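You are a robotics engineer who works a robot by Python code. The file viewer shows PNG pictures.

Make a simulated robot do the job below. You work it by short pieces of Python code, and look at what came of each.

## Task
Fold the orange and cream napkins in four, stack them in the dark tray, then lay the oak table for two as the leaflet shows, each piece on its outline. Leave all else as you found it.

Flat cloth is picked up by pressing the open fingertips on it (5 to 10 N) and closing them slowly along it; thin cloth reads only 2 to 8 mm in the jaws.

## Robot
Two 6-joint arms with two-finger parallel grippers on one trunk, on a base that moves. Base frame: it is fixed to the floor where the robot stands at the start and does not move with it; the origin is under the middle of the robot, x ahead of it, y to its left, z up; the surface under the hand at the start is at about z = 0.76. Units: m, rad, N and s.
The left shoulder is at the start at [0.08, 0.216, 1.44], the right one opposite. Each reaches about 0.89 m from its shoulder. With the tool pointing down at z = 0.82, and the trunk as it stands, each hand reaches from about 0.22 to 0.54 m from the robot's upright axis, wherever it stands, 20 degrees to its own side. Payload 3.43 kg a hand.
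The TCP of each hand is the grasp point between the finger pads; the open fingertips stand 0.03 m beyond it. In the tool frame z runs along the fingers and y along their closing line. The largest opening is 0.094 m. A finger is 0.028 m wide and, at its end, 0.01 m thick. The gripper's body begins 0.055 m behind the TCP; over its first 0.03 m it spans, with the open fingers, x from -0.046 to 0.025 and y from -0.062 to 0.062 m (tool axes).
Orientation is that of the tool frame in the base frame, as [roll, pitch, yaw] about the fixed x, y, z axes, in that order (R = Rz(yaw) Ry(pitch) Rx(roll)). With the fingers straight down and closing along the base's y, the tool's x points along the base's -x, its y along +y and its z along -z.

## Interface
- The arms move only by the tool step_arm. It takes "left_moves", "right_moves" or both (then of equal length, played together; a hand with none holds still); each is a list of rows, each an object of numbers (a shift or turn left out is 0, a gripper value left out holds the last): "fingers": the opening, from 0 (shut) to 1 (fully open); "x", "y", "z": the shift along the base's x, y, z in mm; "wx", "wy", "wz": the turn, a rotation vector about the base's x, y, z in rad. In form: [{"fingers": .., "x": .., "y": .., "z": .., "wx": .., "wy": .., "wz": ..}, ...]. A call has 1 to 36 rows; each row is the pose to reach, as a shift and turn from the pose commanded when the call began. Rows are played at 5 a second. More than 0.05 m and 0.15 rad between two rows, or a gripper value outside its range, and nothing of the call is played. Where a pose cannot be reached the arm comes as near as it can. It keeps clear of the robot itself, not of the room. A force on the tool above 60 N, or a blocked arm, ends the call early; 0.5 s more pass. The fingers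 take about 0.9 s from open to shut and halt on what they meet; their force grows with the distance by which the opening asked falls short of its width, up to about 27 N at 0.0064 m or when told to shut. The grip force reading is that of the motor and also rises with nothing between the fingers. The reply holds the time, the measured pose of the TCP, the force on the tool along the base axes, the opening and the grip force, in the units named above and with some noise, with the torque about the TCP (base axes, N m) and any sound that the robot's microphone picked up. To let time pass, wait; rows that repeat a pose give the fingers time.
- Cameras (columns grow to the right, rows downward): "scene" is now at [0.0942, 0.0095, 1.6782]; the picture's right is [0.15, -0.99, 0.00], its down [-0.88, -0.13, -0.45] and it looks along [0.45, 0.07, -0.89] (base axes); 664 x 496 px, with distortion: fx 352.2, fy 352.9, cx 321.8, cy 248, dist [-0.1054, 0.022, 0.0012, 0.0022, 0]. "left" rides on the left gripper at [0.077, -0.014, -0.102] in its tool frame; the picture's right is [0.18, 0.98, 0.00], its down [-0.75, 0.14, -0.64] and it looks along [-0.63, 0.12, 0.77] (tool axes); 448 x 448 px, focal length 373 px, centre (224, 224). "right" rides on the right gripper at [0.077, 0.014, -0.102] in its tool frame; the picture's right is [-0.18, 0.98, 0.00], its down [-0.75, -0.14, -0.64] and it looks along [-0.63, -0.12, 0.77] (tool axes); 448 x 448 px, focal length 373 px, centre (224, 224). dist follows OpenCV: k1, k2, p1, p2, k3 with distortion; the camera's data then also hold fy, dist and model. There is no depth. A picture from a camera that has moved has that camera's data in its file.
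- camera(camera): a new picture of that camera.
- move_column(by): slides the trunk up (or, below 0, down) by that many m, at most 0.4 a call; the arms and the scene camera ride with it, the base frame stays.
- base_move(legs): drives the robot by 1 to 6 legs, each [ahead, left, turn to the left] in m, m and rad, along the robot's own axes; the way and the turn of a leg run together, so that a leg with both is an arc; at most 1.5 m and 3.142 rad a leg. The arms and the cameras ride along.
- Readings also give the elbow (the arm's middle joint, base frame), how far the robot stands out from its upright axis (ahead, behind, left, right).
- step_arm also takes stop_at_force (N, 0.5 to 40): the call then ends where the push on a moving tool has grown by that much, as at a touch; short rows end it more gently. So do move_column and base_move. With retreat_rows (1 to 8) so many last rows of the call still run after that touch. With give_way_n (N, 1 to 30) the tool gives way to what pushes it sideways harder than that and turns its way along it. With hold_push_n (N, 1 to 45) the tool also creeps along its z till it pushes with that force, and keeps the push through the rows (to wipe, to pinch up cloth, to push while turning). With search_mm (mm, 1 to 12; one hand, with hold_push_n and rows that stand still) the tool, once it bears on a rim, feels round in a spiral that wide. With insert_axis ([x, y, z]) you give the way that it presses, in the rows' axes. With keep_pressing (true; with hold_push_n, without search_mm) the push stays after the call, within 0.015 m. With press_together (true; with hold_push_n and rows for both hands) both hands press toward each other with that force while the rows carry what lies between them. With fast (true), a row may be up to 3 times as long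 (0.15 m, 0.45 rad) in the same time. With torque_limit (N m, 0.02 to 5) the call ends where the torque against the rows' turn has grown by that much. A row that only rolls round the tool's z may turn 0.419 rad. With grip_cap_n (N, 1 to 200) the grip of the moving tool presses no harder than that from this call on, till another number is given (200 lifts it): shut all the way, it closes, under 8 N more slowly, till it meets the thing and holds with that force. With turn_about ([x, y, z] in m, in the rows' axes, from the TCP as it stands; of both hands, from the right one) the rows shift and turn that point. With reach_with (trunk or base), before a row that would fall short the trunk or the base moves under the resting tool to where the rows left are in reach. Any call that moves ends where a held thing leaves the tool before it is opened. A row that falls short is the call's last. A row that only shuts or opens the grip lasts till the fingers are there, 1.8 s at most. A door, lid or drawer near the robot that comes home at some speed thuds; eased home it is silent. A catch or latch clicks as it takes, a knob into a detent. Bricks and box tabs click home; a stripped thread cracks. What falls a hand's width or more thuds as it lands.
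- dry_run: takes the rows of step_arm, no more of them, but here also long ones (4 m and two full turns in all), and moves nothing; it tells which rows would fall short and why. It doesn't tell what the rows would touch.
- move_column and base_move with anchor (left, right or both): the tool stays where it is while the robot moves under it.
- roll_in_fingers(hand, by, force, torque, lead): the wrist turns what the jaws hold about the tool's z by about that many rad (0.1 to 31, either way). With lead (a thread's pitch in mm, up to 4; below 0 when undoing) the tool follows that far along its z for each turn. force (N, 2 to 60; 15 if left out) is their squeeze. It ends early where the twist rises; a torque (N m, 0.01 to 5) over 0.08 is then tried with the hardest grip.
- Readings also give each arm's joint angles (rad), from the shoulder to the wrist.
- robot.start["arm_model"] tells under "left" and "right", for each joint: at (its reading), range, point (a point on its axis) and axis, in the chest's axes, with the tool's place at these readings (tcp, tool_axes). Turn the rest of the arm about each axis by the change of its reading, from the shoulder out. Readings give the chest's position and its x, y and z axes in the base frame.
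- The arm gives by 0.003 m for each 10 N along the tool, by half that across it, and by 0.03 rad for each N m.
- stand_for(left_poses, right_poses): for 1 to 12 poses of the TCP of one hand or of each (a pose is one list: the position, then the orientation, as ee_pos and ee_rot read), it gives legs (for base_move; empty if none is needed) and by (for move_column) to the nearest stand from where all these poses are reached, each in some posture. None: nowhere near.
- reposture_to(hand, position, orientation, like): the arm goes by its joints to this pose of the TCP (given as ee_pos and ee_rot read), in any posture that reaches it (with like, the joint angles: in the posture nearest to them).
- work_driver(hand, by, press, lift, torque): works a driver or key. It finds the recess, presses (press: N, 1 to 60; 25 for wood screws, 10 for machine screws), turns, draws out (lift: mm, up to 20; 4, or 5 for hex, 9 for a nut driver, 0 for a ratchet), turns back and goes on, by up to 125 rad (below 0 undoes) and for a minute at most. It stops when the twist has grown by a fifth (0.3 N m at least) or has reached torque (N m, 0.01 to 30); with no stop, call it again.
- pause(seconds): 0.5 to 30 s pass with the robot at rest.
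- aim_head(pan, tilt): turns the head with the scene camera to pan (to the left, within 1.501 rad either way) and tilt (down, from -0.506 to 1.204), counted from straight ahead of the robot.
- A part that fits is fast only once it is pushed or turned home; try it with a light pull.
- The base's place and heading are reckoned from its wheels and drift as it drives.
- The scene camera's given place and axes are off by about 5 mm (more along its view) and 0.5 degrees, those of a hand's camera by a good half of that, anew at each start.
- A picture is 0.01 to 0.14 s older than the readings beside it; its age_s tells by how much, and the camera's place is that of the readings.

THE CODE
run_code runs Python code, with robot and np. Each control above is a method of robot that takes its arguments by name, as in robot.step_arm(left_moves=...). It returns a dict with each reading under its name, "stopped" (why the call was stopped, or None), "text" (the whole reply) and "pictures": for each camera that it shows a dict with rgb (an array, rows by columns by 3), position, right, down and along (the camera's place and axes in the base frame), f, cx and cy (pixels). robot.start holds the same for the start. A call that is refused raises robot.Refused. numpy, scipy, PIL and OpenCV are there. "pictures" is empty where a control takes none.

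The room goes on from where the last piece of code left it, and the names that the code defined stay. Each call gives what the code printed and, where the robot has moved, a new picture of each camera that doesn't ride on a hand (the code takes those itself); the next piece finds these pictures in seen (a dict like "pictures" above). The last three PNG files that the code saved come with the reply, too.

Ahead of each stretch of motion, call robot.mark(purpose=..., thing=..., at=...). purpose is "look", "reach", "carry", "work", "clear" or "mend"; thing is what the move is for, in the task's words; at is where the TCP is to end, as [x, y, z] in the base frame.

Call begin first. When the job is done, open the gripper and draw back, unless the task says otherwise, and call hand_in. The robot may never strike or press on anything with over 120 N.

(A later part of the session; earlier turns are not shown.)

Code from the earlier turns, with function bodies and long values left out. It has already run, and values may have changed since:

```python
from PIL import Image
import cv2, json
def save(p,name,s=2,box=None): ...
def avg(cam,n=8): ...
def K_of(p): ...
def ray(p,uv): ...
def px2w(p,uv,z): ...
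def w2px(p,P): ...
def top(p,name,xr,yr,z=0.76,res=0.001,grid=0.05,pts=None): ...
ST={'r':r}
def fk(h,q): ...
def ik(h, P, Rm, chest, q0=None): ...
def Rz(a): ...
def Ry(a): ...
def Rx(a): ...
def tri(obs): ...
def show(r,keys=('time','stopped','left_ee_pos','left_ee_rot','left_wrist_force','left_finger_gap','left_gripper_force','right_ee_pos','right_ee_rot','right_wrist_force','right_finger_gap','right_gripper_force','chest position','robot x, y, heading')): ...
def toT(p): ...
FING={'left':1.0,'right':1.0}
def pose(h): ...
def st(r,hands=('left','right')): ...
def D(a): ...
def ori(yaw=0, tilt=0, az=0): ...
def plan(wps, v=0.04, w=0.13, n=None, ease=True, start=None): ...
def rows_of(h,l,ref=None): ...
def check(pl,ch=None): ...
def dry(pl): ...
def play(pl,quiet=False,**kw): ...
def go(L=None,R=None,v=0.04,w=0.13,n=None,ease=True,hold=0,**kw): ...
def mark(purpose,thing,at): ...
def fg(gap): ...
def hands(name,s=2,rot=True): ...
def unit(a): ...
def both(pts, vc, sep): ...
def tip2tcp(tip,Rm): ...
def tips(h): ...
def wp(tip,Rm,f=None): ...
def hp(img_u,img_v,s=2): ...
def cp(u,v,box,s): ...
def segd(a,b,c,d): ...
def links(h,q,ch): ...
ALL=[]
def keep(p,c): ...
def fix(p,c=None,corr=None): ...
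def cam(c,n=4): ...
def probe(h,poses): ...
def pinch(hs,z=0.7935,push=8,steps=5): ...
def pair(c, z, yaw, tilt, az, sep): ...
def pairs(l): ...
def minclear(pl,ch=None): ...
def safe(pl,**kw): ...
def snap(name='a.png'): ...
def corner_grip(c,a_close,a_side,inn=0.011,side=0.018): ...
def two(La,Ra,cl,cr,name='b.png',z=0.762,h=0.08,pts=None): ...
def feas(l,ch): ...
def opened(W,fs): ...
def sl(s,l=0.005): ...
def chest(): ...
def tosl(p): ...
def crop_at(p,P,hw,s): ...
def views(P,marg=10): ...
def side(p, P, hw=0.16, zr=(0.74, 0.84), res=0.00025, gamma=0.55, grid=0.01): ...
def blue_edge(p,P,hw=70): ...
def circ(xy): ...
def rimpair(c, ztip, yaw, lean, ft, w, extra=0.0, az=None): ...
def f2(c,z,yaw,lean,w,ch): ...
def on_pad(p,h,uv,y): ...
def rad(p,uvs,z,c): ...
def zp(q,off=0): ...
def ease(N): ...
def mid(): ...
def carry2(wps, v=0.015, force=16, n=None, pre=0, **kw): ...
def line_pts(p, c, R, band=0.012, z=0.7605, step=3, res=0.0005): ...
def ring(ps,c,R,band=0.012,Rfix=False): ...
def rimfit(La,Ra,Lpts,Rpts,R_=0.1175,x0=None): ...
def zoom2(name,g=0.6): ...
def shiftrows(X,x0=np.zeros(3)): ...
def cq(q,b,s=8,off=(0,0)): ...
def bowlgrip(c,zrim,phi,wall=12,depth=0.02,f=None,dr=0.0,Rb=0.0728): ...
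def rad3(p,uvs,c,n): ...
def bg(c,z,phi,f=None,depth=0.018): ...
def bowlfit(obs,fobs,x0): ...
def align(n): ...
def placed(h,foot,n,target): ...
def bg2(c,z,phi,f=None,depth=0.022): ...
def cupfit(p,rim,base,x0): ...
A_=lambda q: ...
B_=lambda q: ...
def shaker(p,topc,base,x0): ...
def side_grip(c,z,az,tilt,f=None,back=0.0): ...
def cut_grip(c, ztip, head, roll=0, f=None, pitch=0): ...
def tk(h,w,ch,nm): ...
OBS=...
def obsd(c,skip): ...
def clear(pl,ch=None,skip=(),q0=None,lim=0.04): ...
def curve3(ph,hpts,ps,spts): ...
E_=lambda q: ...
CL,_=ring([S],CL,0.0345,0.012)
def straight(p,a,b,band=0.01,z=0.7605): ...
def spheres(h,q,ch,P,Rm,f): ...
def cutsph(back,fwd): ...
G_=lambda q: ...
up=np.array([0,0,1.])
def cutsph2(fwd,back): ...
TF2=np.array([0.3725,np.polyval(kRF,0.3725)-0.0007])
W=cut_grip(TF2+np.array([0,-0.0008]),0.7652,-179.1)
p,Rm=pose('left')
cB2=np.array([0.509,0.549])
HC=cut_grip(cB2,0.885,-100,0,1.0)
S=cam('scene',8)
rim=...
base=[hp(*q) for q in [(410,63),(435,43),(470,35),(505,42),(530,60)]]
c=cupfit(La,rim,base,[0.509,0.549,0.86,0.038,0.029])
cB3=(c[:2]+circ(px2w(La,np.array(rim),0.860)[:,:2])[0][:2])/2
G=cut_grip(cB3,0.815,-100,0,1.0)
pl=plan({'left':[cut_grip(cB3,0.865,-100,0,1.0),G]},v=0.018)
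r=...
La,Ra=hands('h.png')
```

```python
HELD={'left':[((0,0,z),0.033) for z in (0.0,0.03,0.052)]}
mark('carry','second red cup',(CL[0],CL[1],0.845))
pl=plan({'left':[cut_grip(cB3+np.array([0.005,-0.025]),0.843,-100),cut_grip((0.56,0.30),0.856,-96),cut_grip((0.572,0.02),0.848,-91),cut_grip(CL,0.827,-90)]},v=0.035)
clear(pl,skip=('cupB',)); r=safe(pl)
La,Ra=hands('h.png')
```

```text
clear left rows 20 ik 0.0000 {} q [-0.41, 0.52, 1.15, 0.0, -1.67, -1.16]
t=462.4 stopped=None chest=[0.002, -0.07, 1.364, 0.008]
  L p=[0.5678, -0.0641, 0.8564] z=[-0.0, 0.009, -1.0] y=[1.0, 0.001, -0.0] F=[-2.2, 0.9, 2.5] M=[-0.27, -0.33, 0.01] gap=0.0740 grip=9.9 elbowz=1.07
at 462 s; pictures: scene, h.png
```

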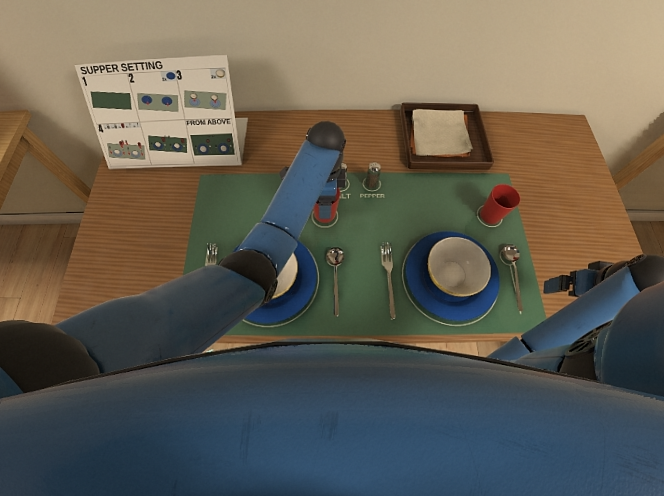

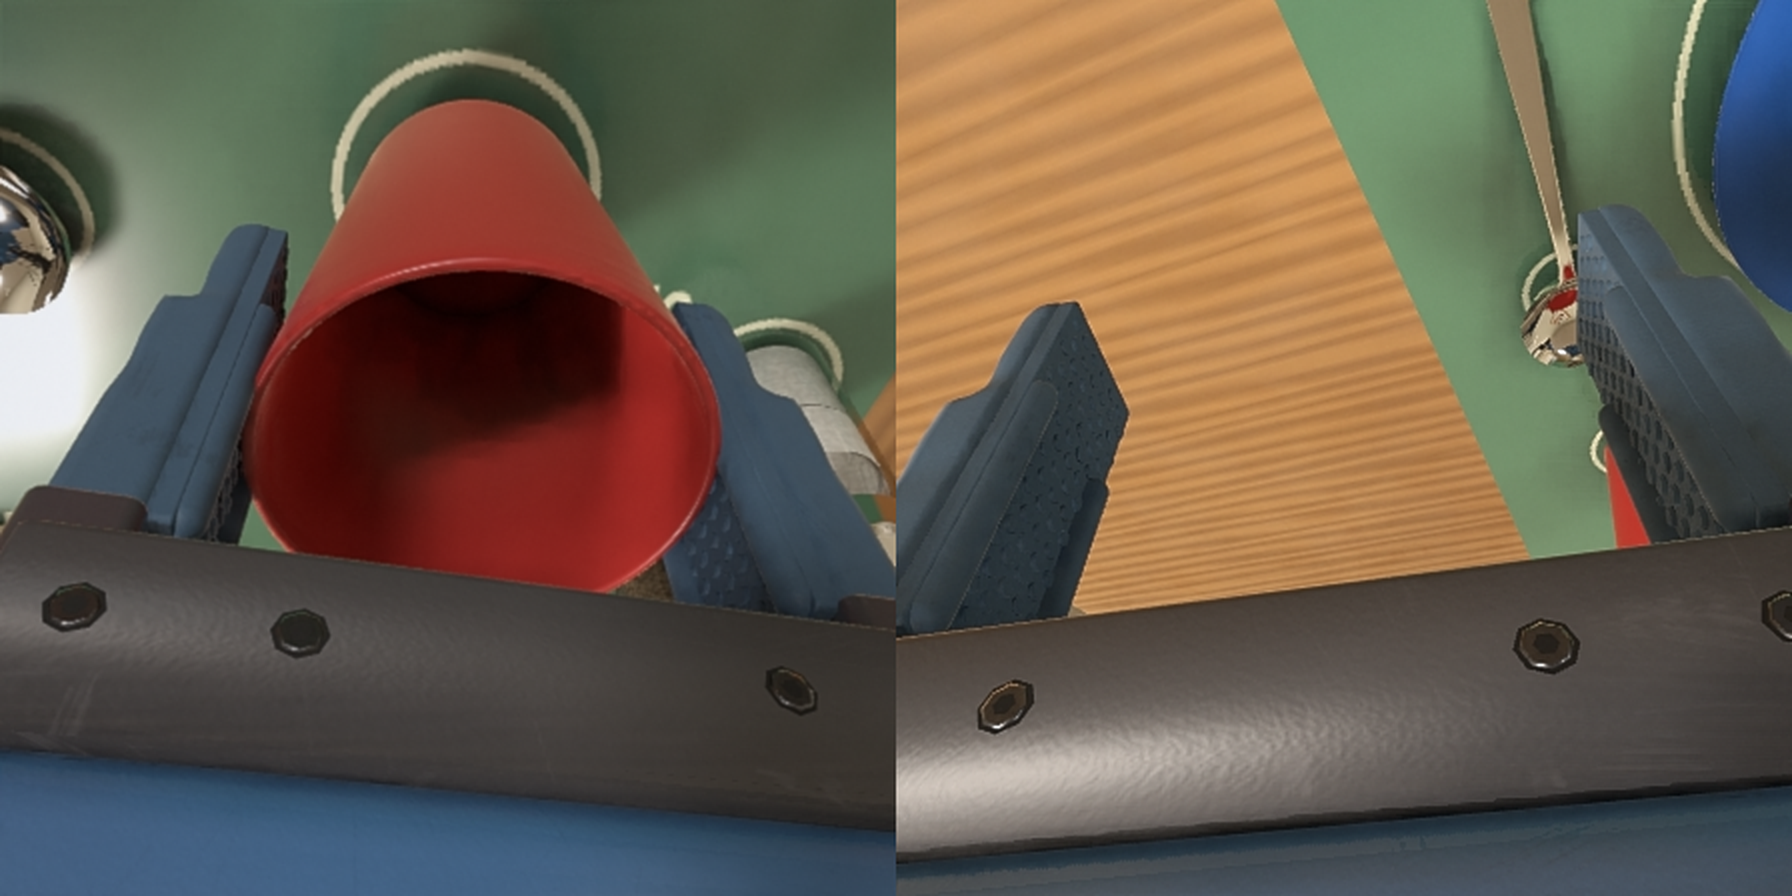

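```python
r=go(L=[cut_grip(CL+np.array([-0.0005,0]),0.8148,-90)],v=0.005)
p,Rm=pose('left'); PK=wp((0.31,0.46,0.90),ori(-45,14,25),1.0)
mark('clear','second red cup',PK[0])
r=robot.step_arm(left_moves=[{'fingers':1.0}],grip_cap_n=200); FING['left']=1.0; st(r,('left',)); HELD={}
OBS['cupB']=(CL[0],CL[1],0.037,0.862)
pl=plan({'left':[(p+up*0.04,Rm,None),(p+up*0.075+np.array([0,0.005,0]),Rm,None),wp((0.52,0.14,0.915),ori(-78,14,5),None),wp((0.40,0.37,0.905),ori(-58,14,20),None),PK]},v=0.035)
clear(pl); r=safe(pl)
S=cam('scene',10); save(S,'s.png',2)
top(S,'t.png',(0.22,0.98),(-0.68,0.36),0.7625,0.0006,0)
```

```text
t=463.6 stopped=None chest=[0.002, -0.07, 1.364, 0.008]
  L p=[0.5679, -0.0636, 0.8452] z=[-0.0, 0.0, -1.0] y=[1.0, -0.001, -0.0] F=[-1.6, 0.9, 3.2] M=[-0.35, -0.25, 0.08] gap=0.0740 grip=10.1 elbowz=1.07
t=464.3 stopped=None chest=[0.002, -0.07, 1.364, 0.008]
  L p=[0.5675, -0.0639, 0.845] z=[0.007, -0.005, -1.0] y=[1.0, -0.001, 0.007] F=[-1.1, 1.1, 2.8] M=[-0.38, -0.09, 0.08] gap=0.0940 grip=0.2 elbowz=1.07
clear left rows 21 ik 0.0000 {('finger', 'cupB'): (0.009, 0), ('finger', 'salt'): (0.036, 0)} q [1.01, 0.03, 2.06, 0.14, -1.88, -1.75]
t=469.0 stopped=None chest=[0.002, -0.07, 1.364, 0.008]
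  L p=[0.3028, 0.457, 0.9293] z=[0.22, 0.099, -0.97] y=[0.681, 0.697, 0.226] F=[-0.7, -0.1, 2.0] M=[-0.04, -0.19, 0.0] gap=0.0940 grip=0.1 elbowz=1.00
at 469 s; pictures: scene, s.png, t.png
```

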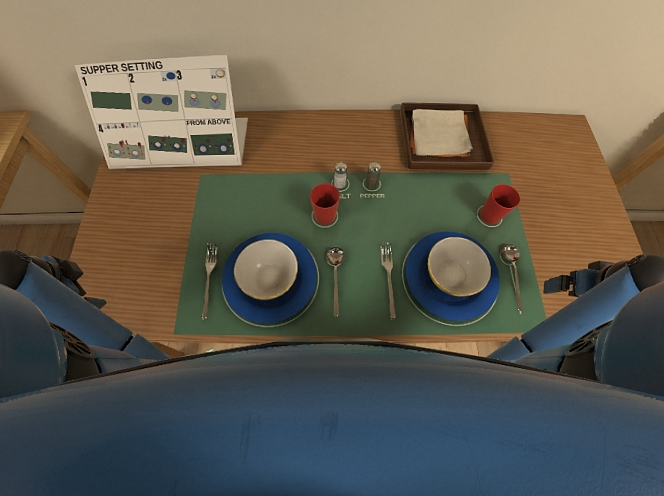

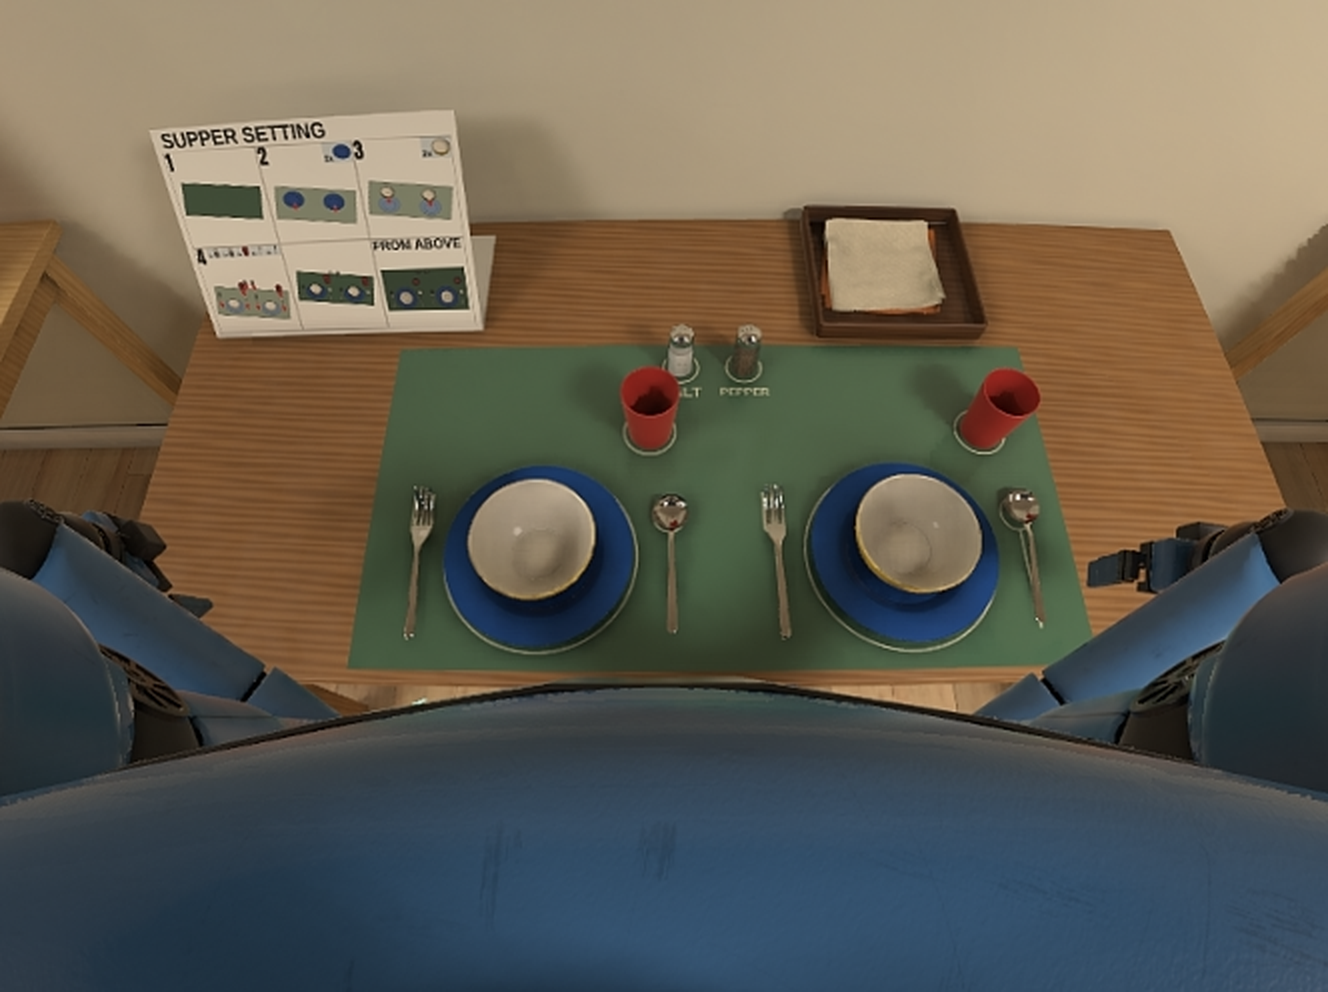

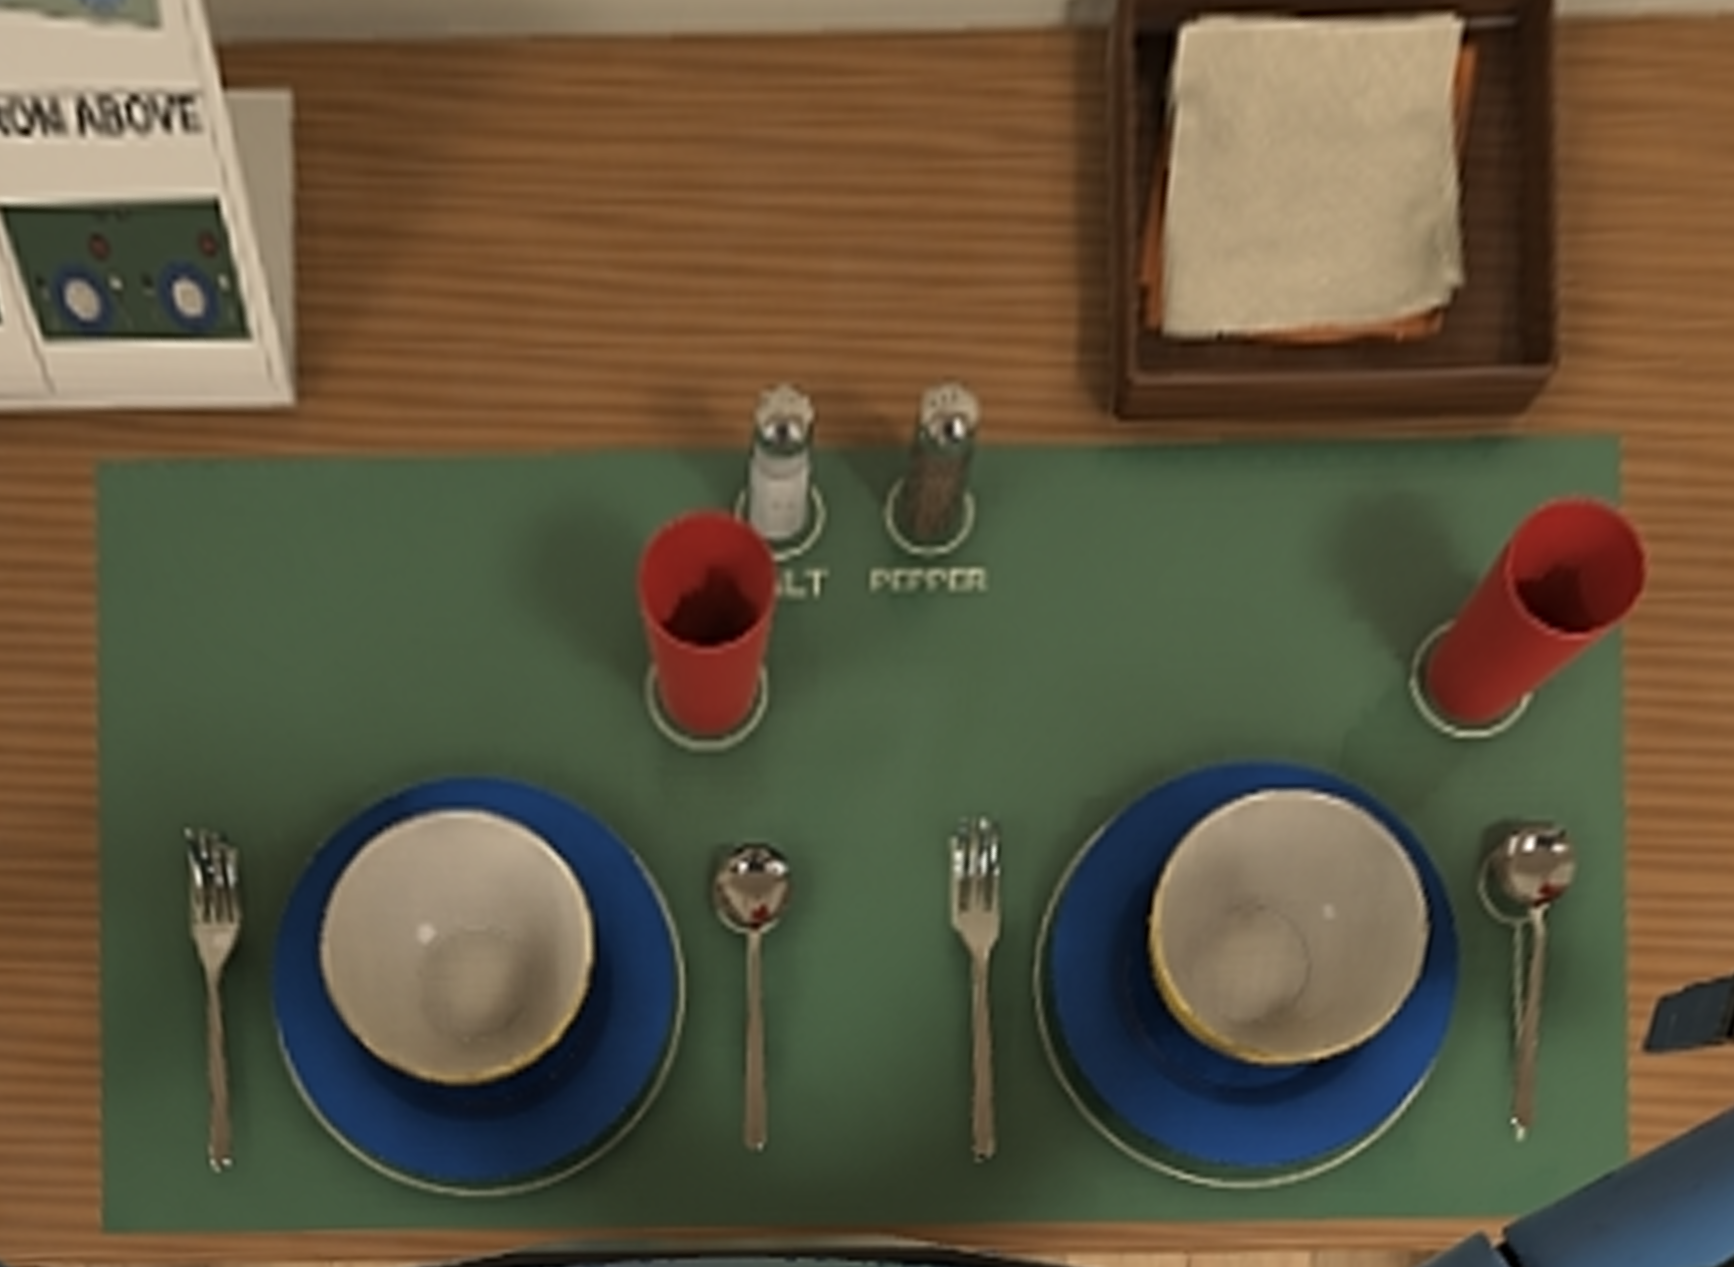

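```python
for nm,c in (('L',(0.386,0.073)),('R',(0.393,-0.385))):
    rg,_=ring([S],c,0.1225,0.007,Rfix=True)
    a=S['rgb'].astype(float); m=((a[...,0]>a[...,2]+8)&(a[...,0]>a[...,1])&(a[...,0]>70)).astype(np.uint8); n_,lab=cv2.connectedComponents(m); px=w2px(S,np.array([[*c,0.82]]))[0]
    e=max(cv2.findContours((lab==lab[int(px[1]),int(px[0])]).astype(np.uint8),cv2.RETR_EXTERNAL,cv2.CHAIN_APPROX_NONE)[0],key=len)[:,0,:].astype(float)
    print(nm,'outline',np.round(rg,4),'bowl',np.round(circ(px2w(S,e,0.835)[:,:2])[0],4))
vs=[v for v in views((0.86,-0.40,0.79),0) if v[0]>132]; print(vs)
ims=[]
idx=[i for i,p in enumerate(ALL) if p['rgb'].shape[1]<500 and i>132 and np.linalg.norm(p['position']-np.array([0.545,-0.14,0.85]))<0.04][:1]
for i in idx:
    im=side(ALL[i],(0.92,-0.38,0.79),hw=0.14,zr=(0.74,0.84),gamma=0.8); Image.fromarray(im).save('c15.png'); print(i,ALL[i]['position'])
save(S,'c16.png',10,(392,95,502,178))
```

```text
numpy/_core/fromnumeric.py:3860: RuntimeWarning: Mean of empty slice.
  return _methods._mean(a, axis=axis, dtype=dtype,
numpy/_core/_methods.py:144: RuntimeWarning: invalid value encountered in scalar divide
  ret = ret.dtype.type(ret / rcount)
ring [0.3872 0.0735] R 0.1225 n 0 res nan
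L outline [0.3872 0.0735] bowl [0.3845 0.0728 0.0736]
ring [ 0.3925 -0.385 ] R 0.1225 n 32 res 0.0003
R outline [ 0.3925 -0.385 ] bowl [ 0.395  -0.382   0.0749]
[(134, [226.0, 446.0], [0.73, -0.87, 0.93]), (137, [80.0, 409.0], [0.6, -0.77, 0.9]), (140, [94.0, 442.0], [0.69, -0.95, 0.88]), (143, [93.0, 440.0], [0.69, -0.94, 0.88]), (145, [97.0, 416.0], [0.69, -0.94, 0.91]), (161, [221.0, 447.0], [0.28, 0.35, 1.01]), (164, [221.0, 448.0], [0.28, 0.35, 1.01]), (166, [221.0, 448.0], [0.28, 0.35, 1.01]), (169, [221.0, 448.0], [0.28, 0.35, 1.01]), (172, [221.0, 448.0], [0.28, 0.35, 1.01]), (174, [221.0, 448.0], [0.28, 0.35, 1.01]), (177, [221.0, 448.0], [0.28, 0.35, 1.01]), (178, [110.0, 431.0], [0.35, -0.89, 0.93]), (179, [221.0, 448.0], [0.28, 0.35, 1.01]), (183, [181.0, 436.0], [0.55, 0.33, 0.99]), (186, [181.0, 437.0], [0.55, 0.33, 0.99]), (188, [181.0, 437.0], [0.55, 0.33, 0.99]), (189, [293.0, 198.0], [0.45, -0.54, 0.88]), (192, [280.0, 390.0], [0.81, -0.11, 0.93]), (195, [295.0, 434.0], [0.81, -0.11, 0.9]), (196, [150.0, 425.0], [0.77, 0.13, 1.0]), (197, [263.0, 313.0], [0.81, -0.11, 1.01]), (209, [114.0, 197.0], [0.56, -0.15, 0.84]), (237, [422.0, 443.0], [0.55, 0.01, 0.96])]
209 [ 0.55901533 -0.14703969  0.843     ]
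at 469 s; pictures: c15.png, c16.png
```

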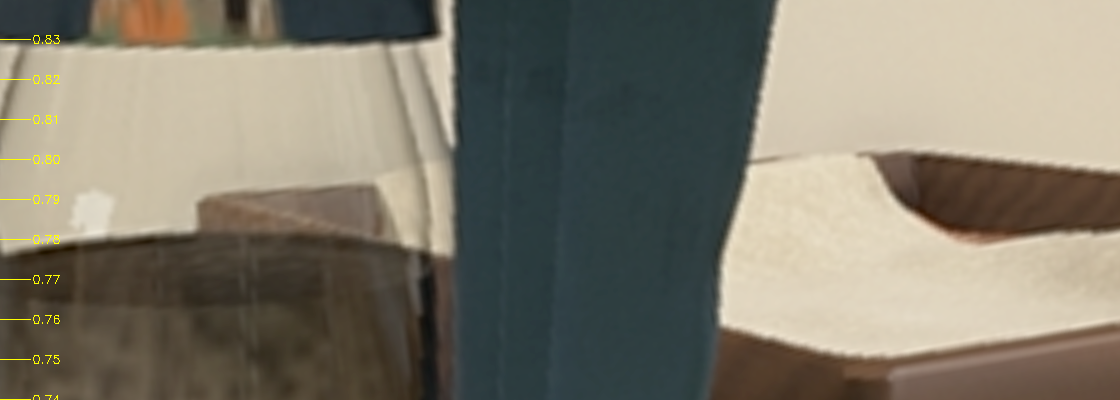

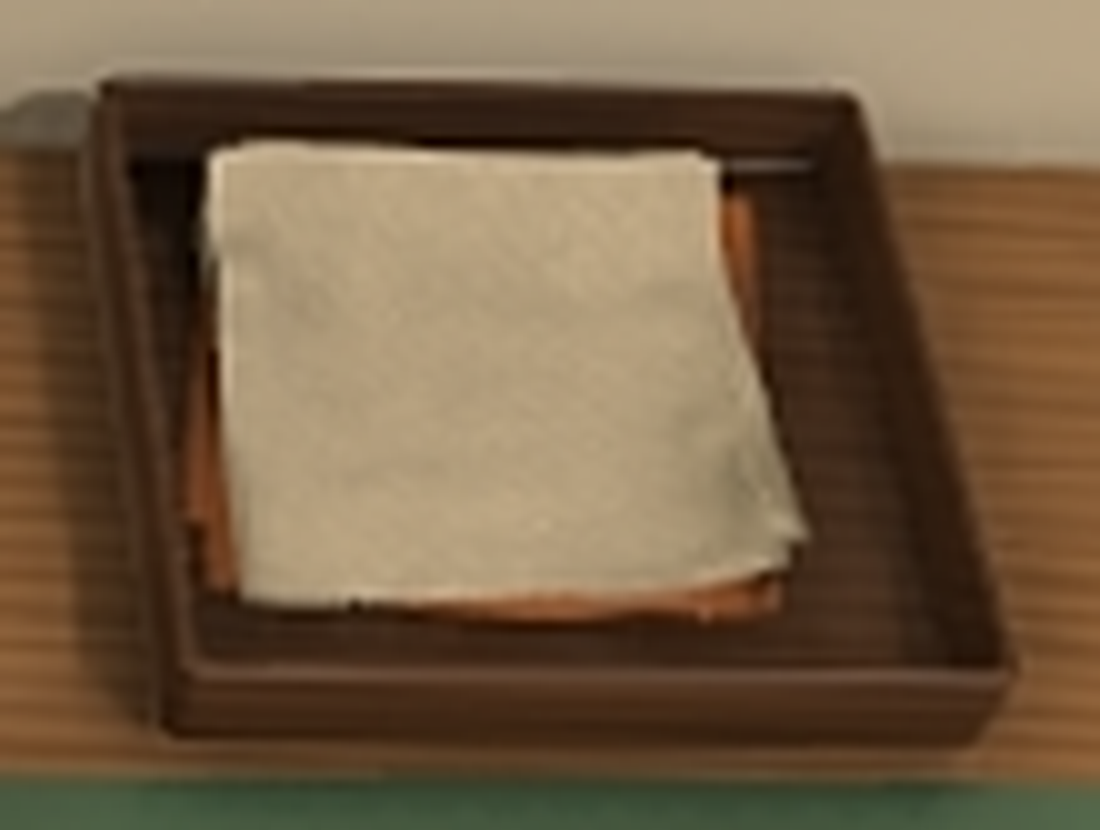

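Request:
hand_in()

```text
Handed in.
```

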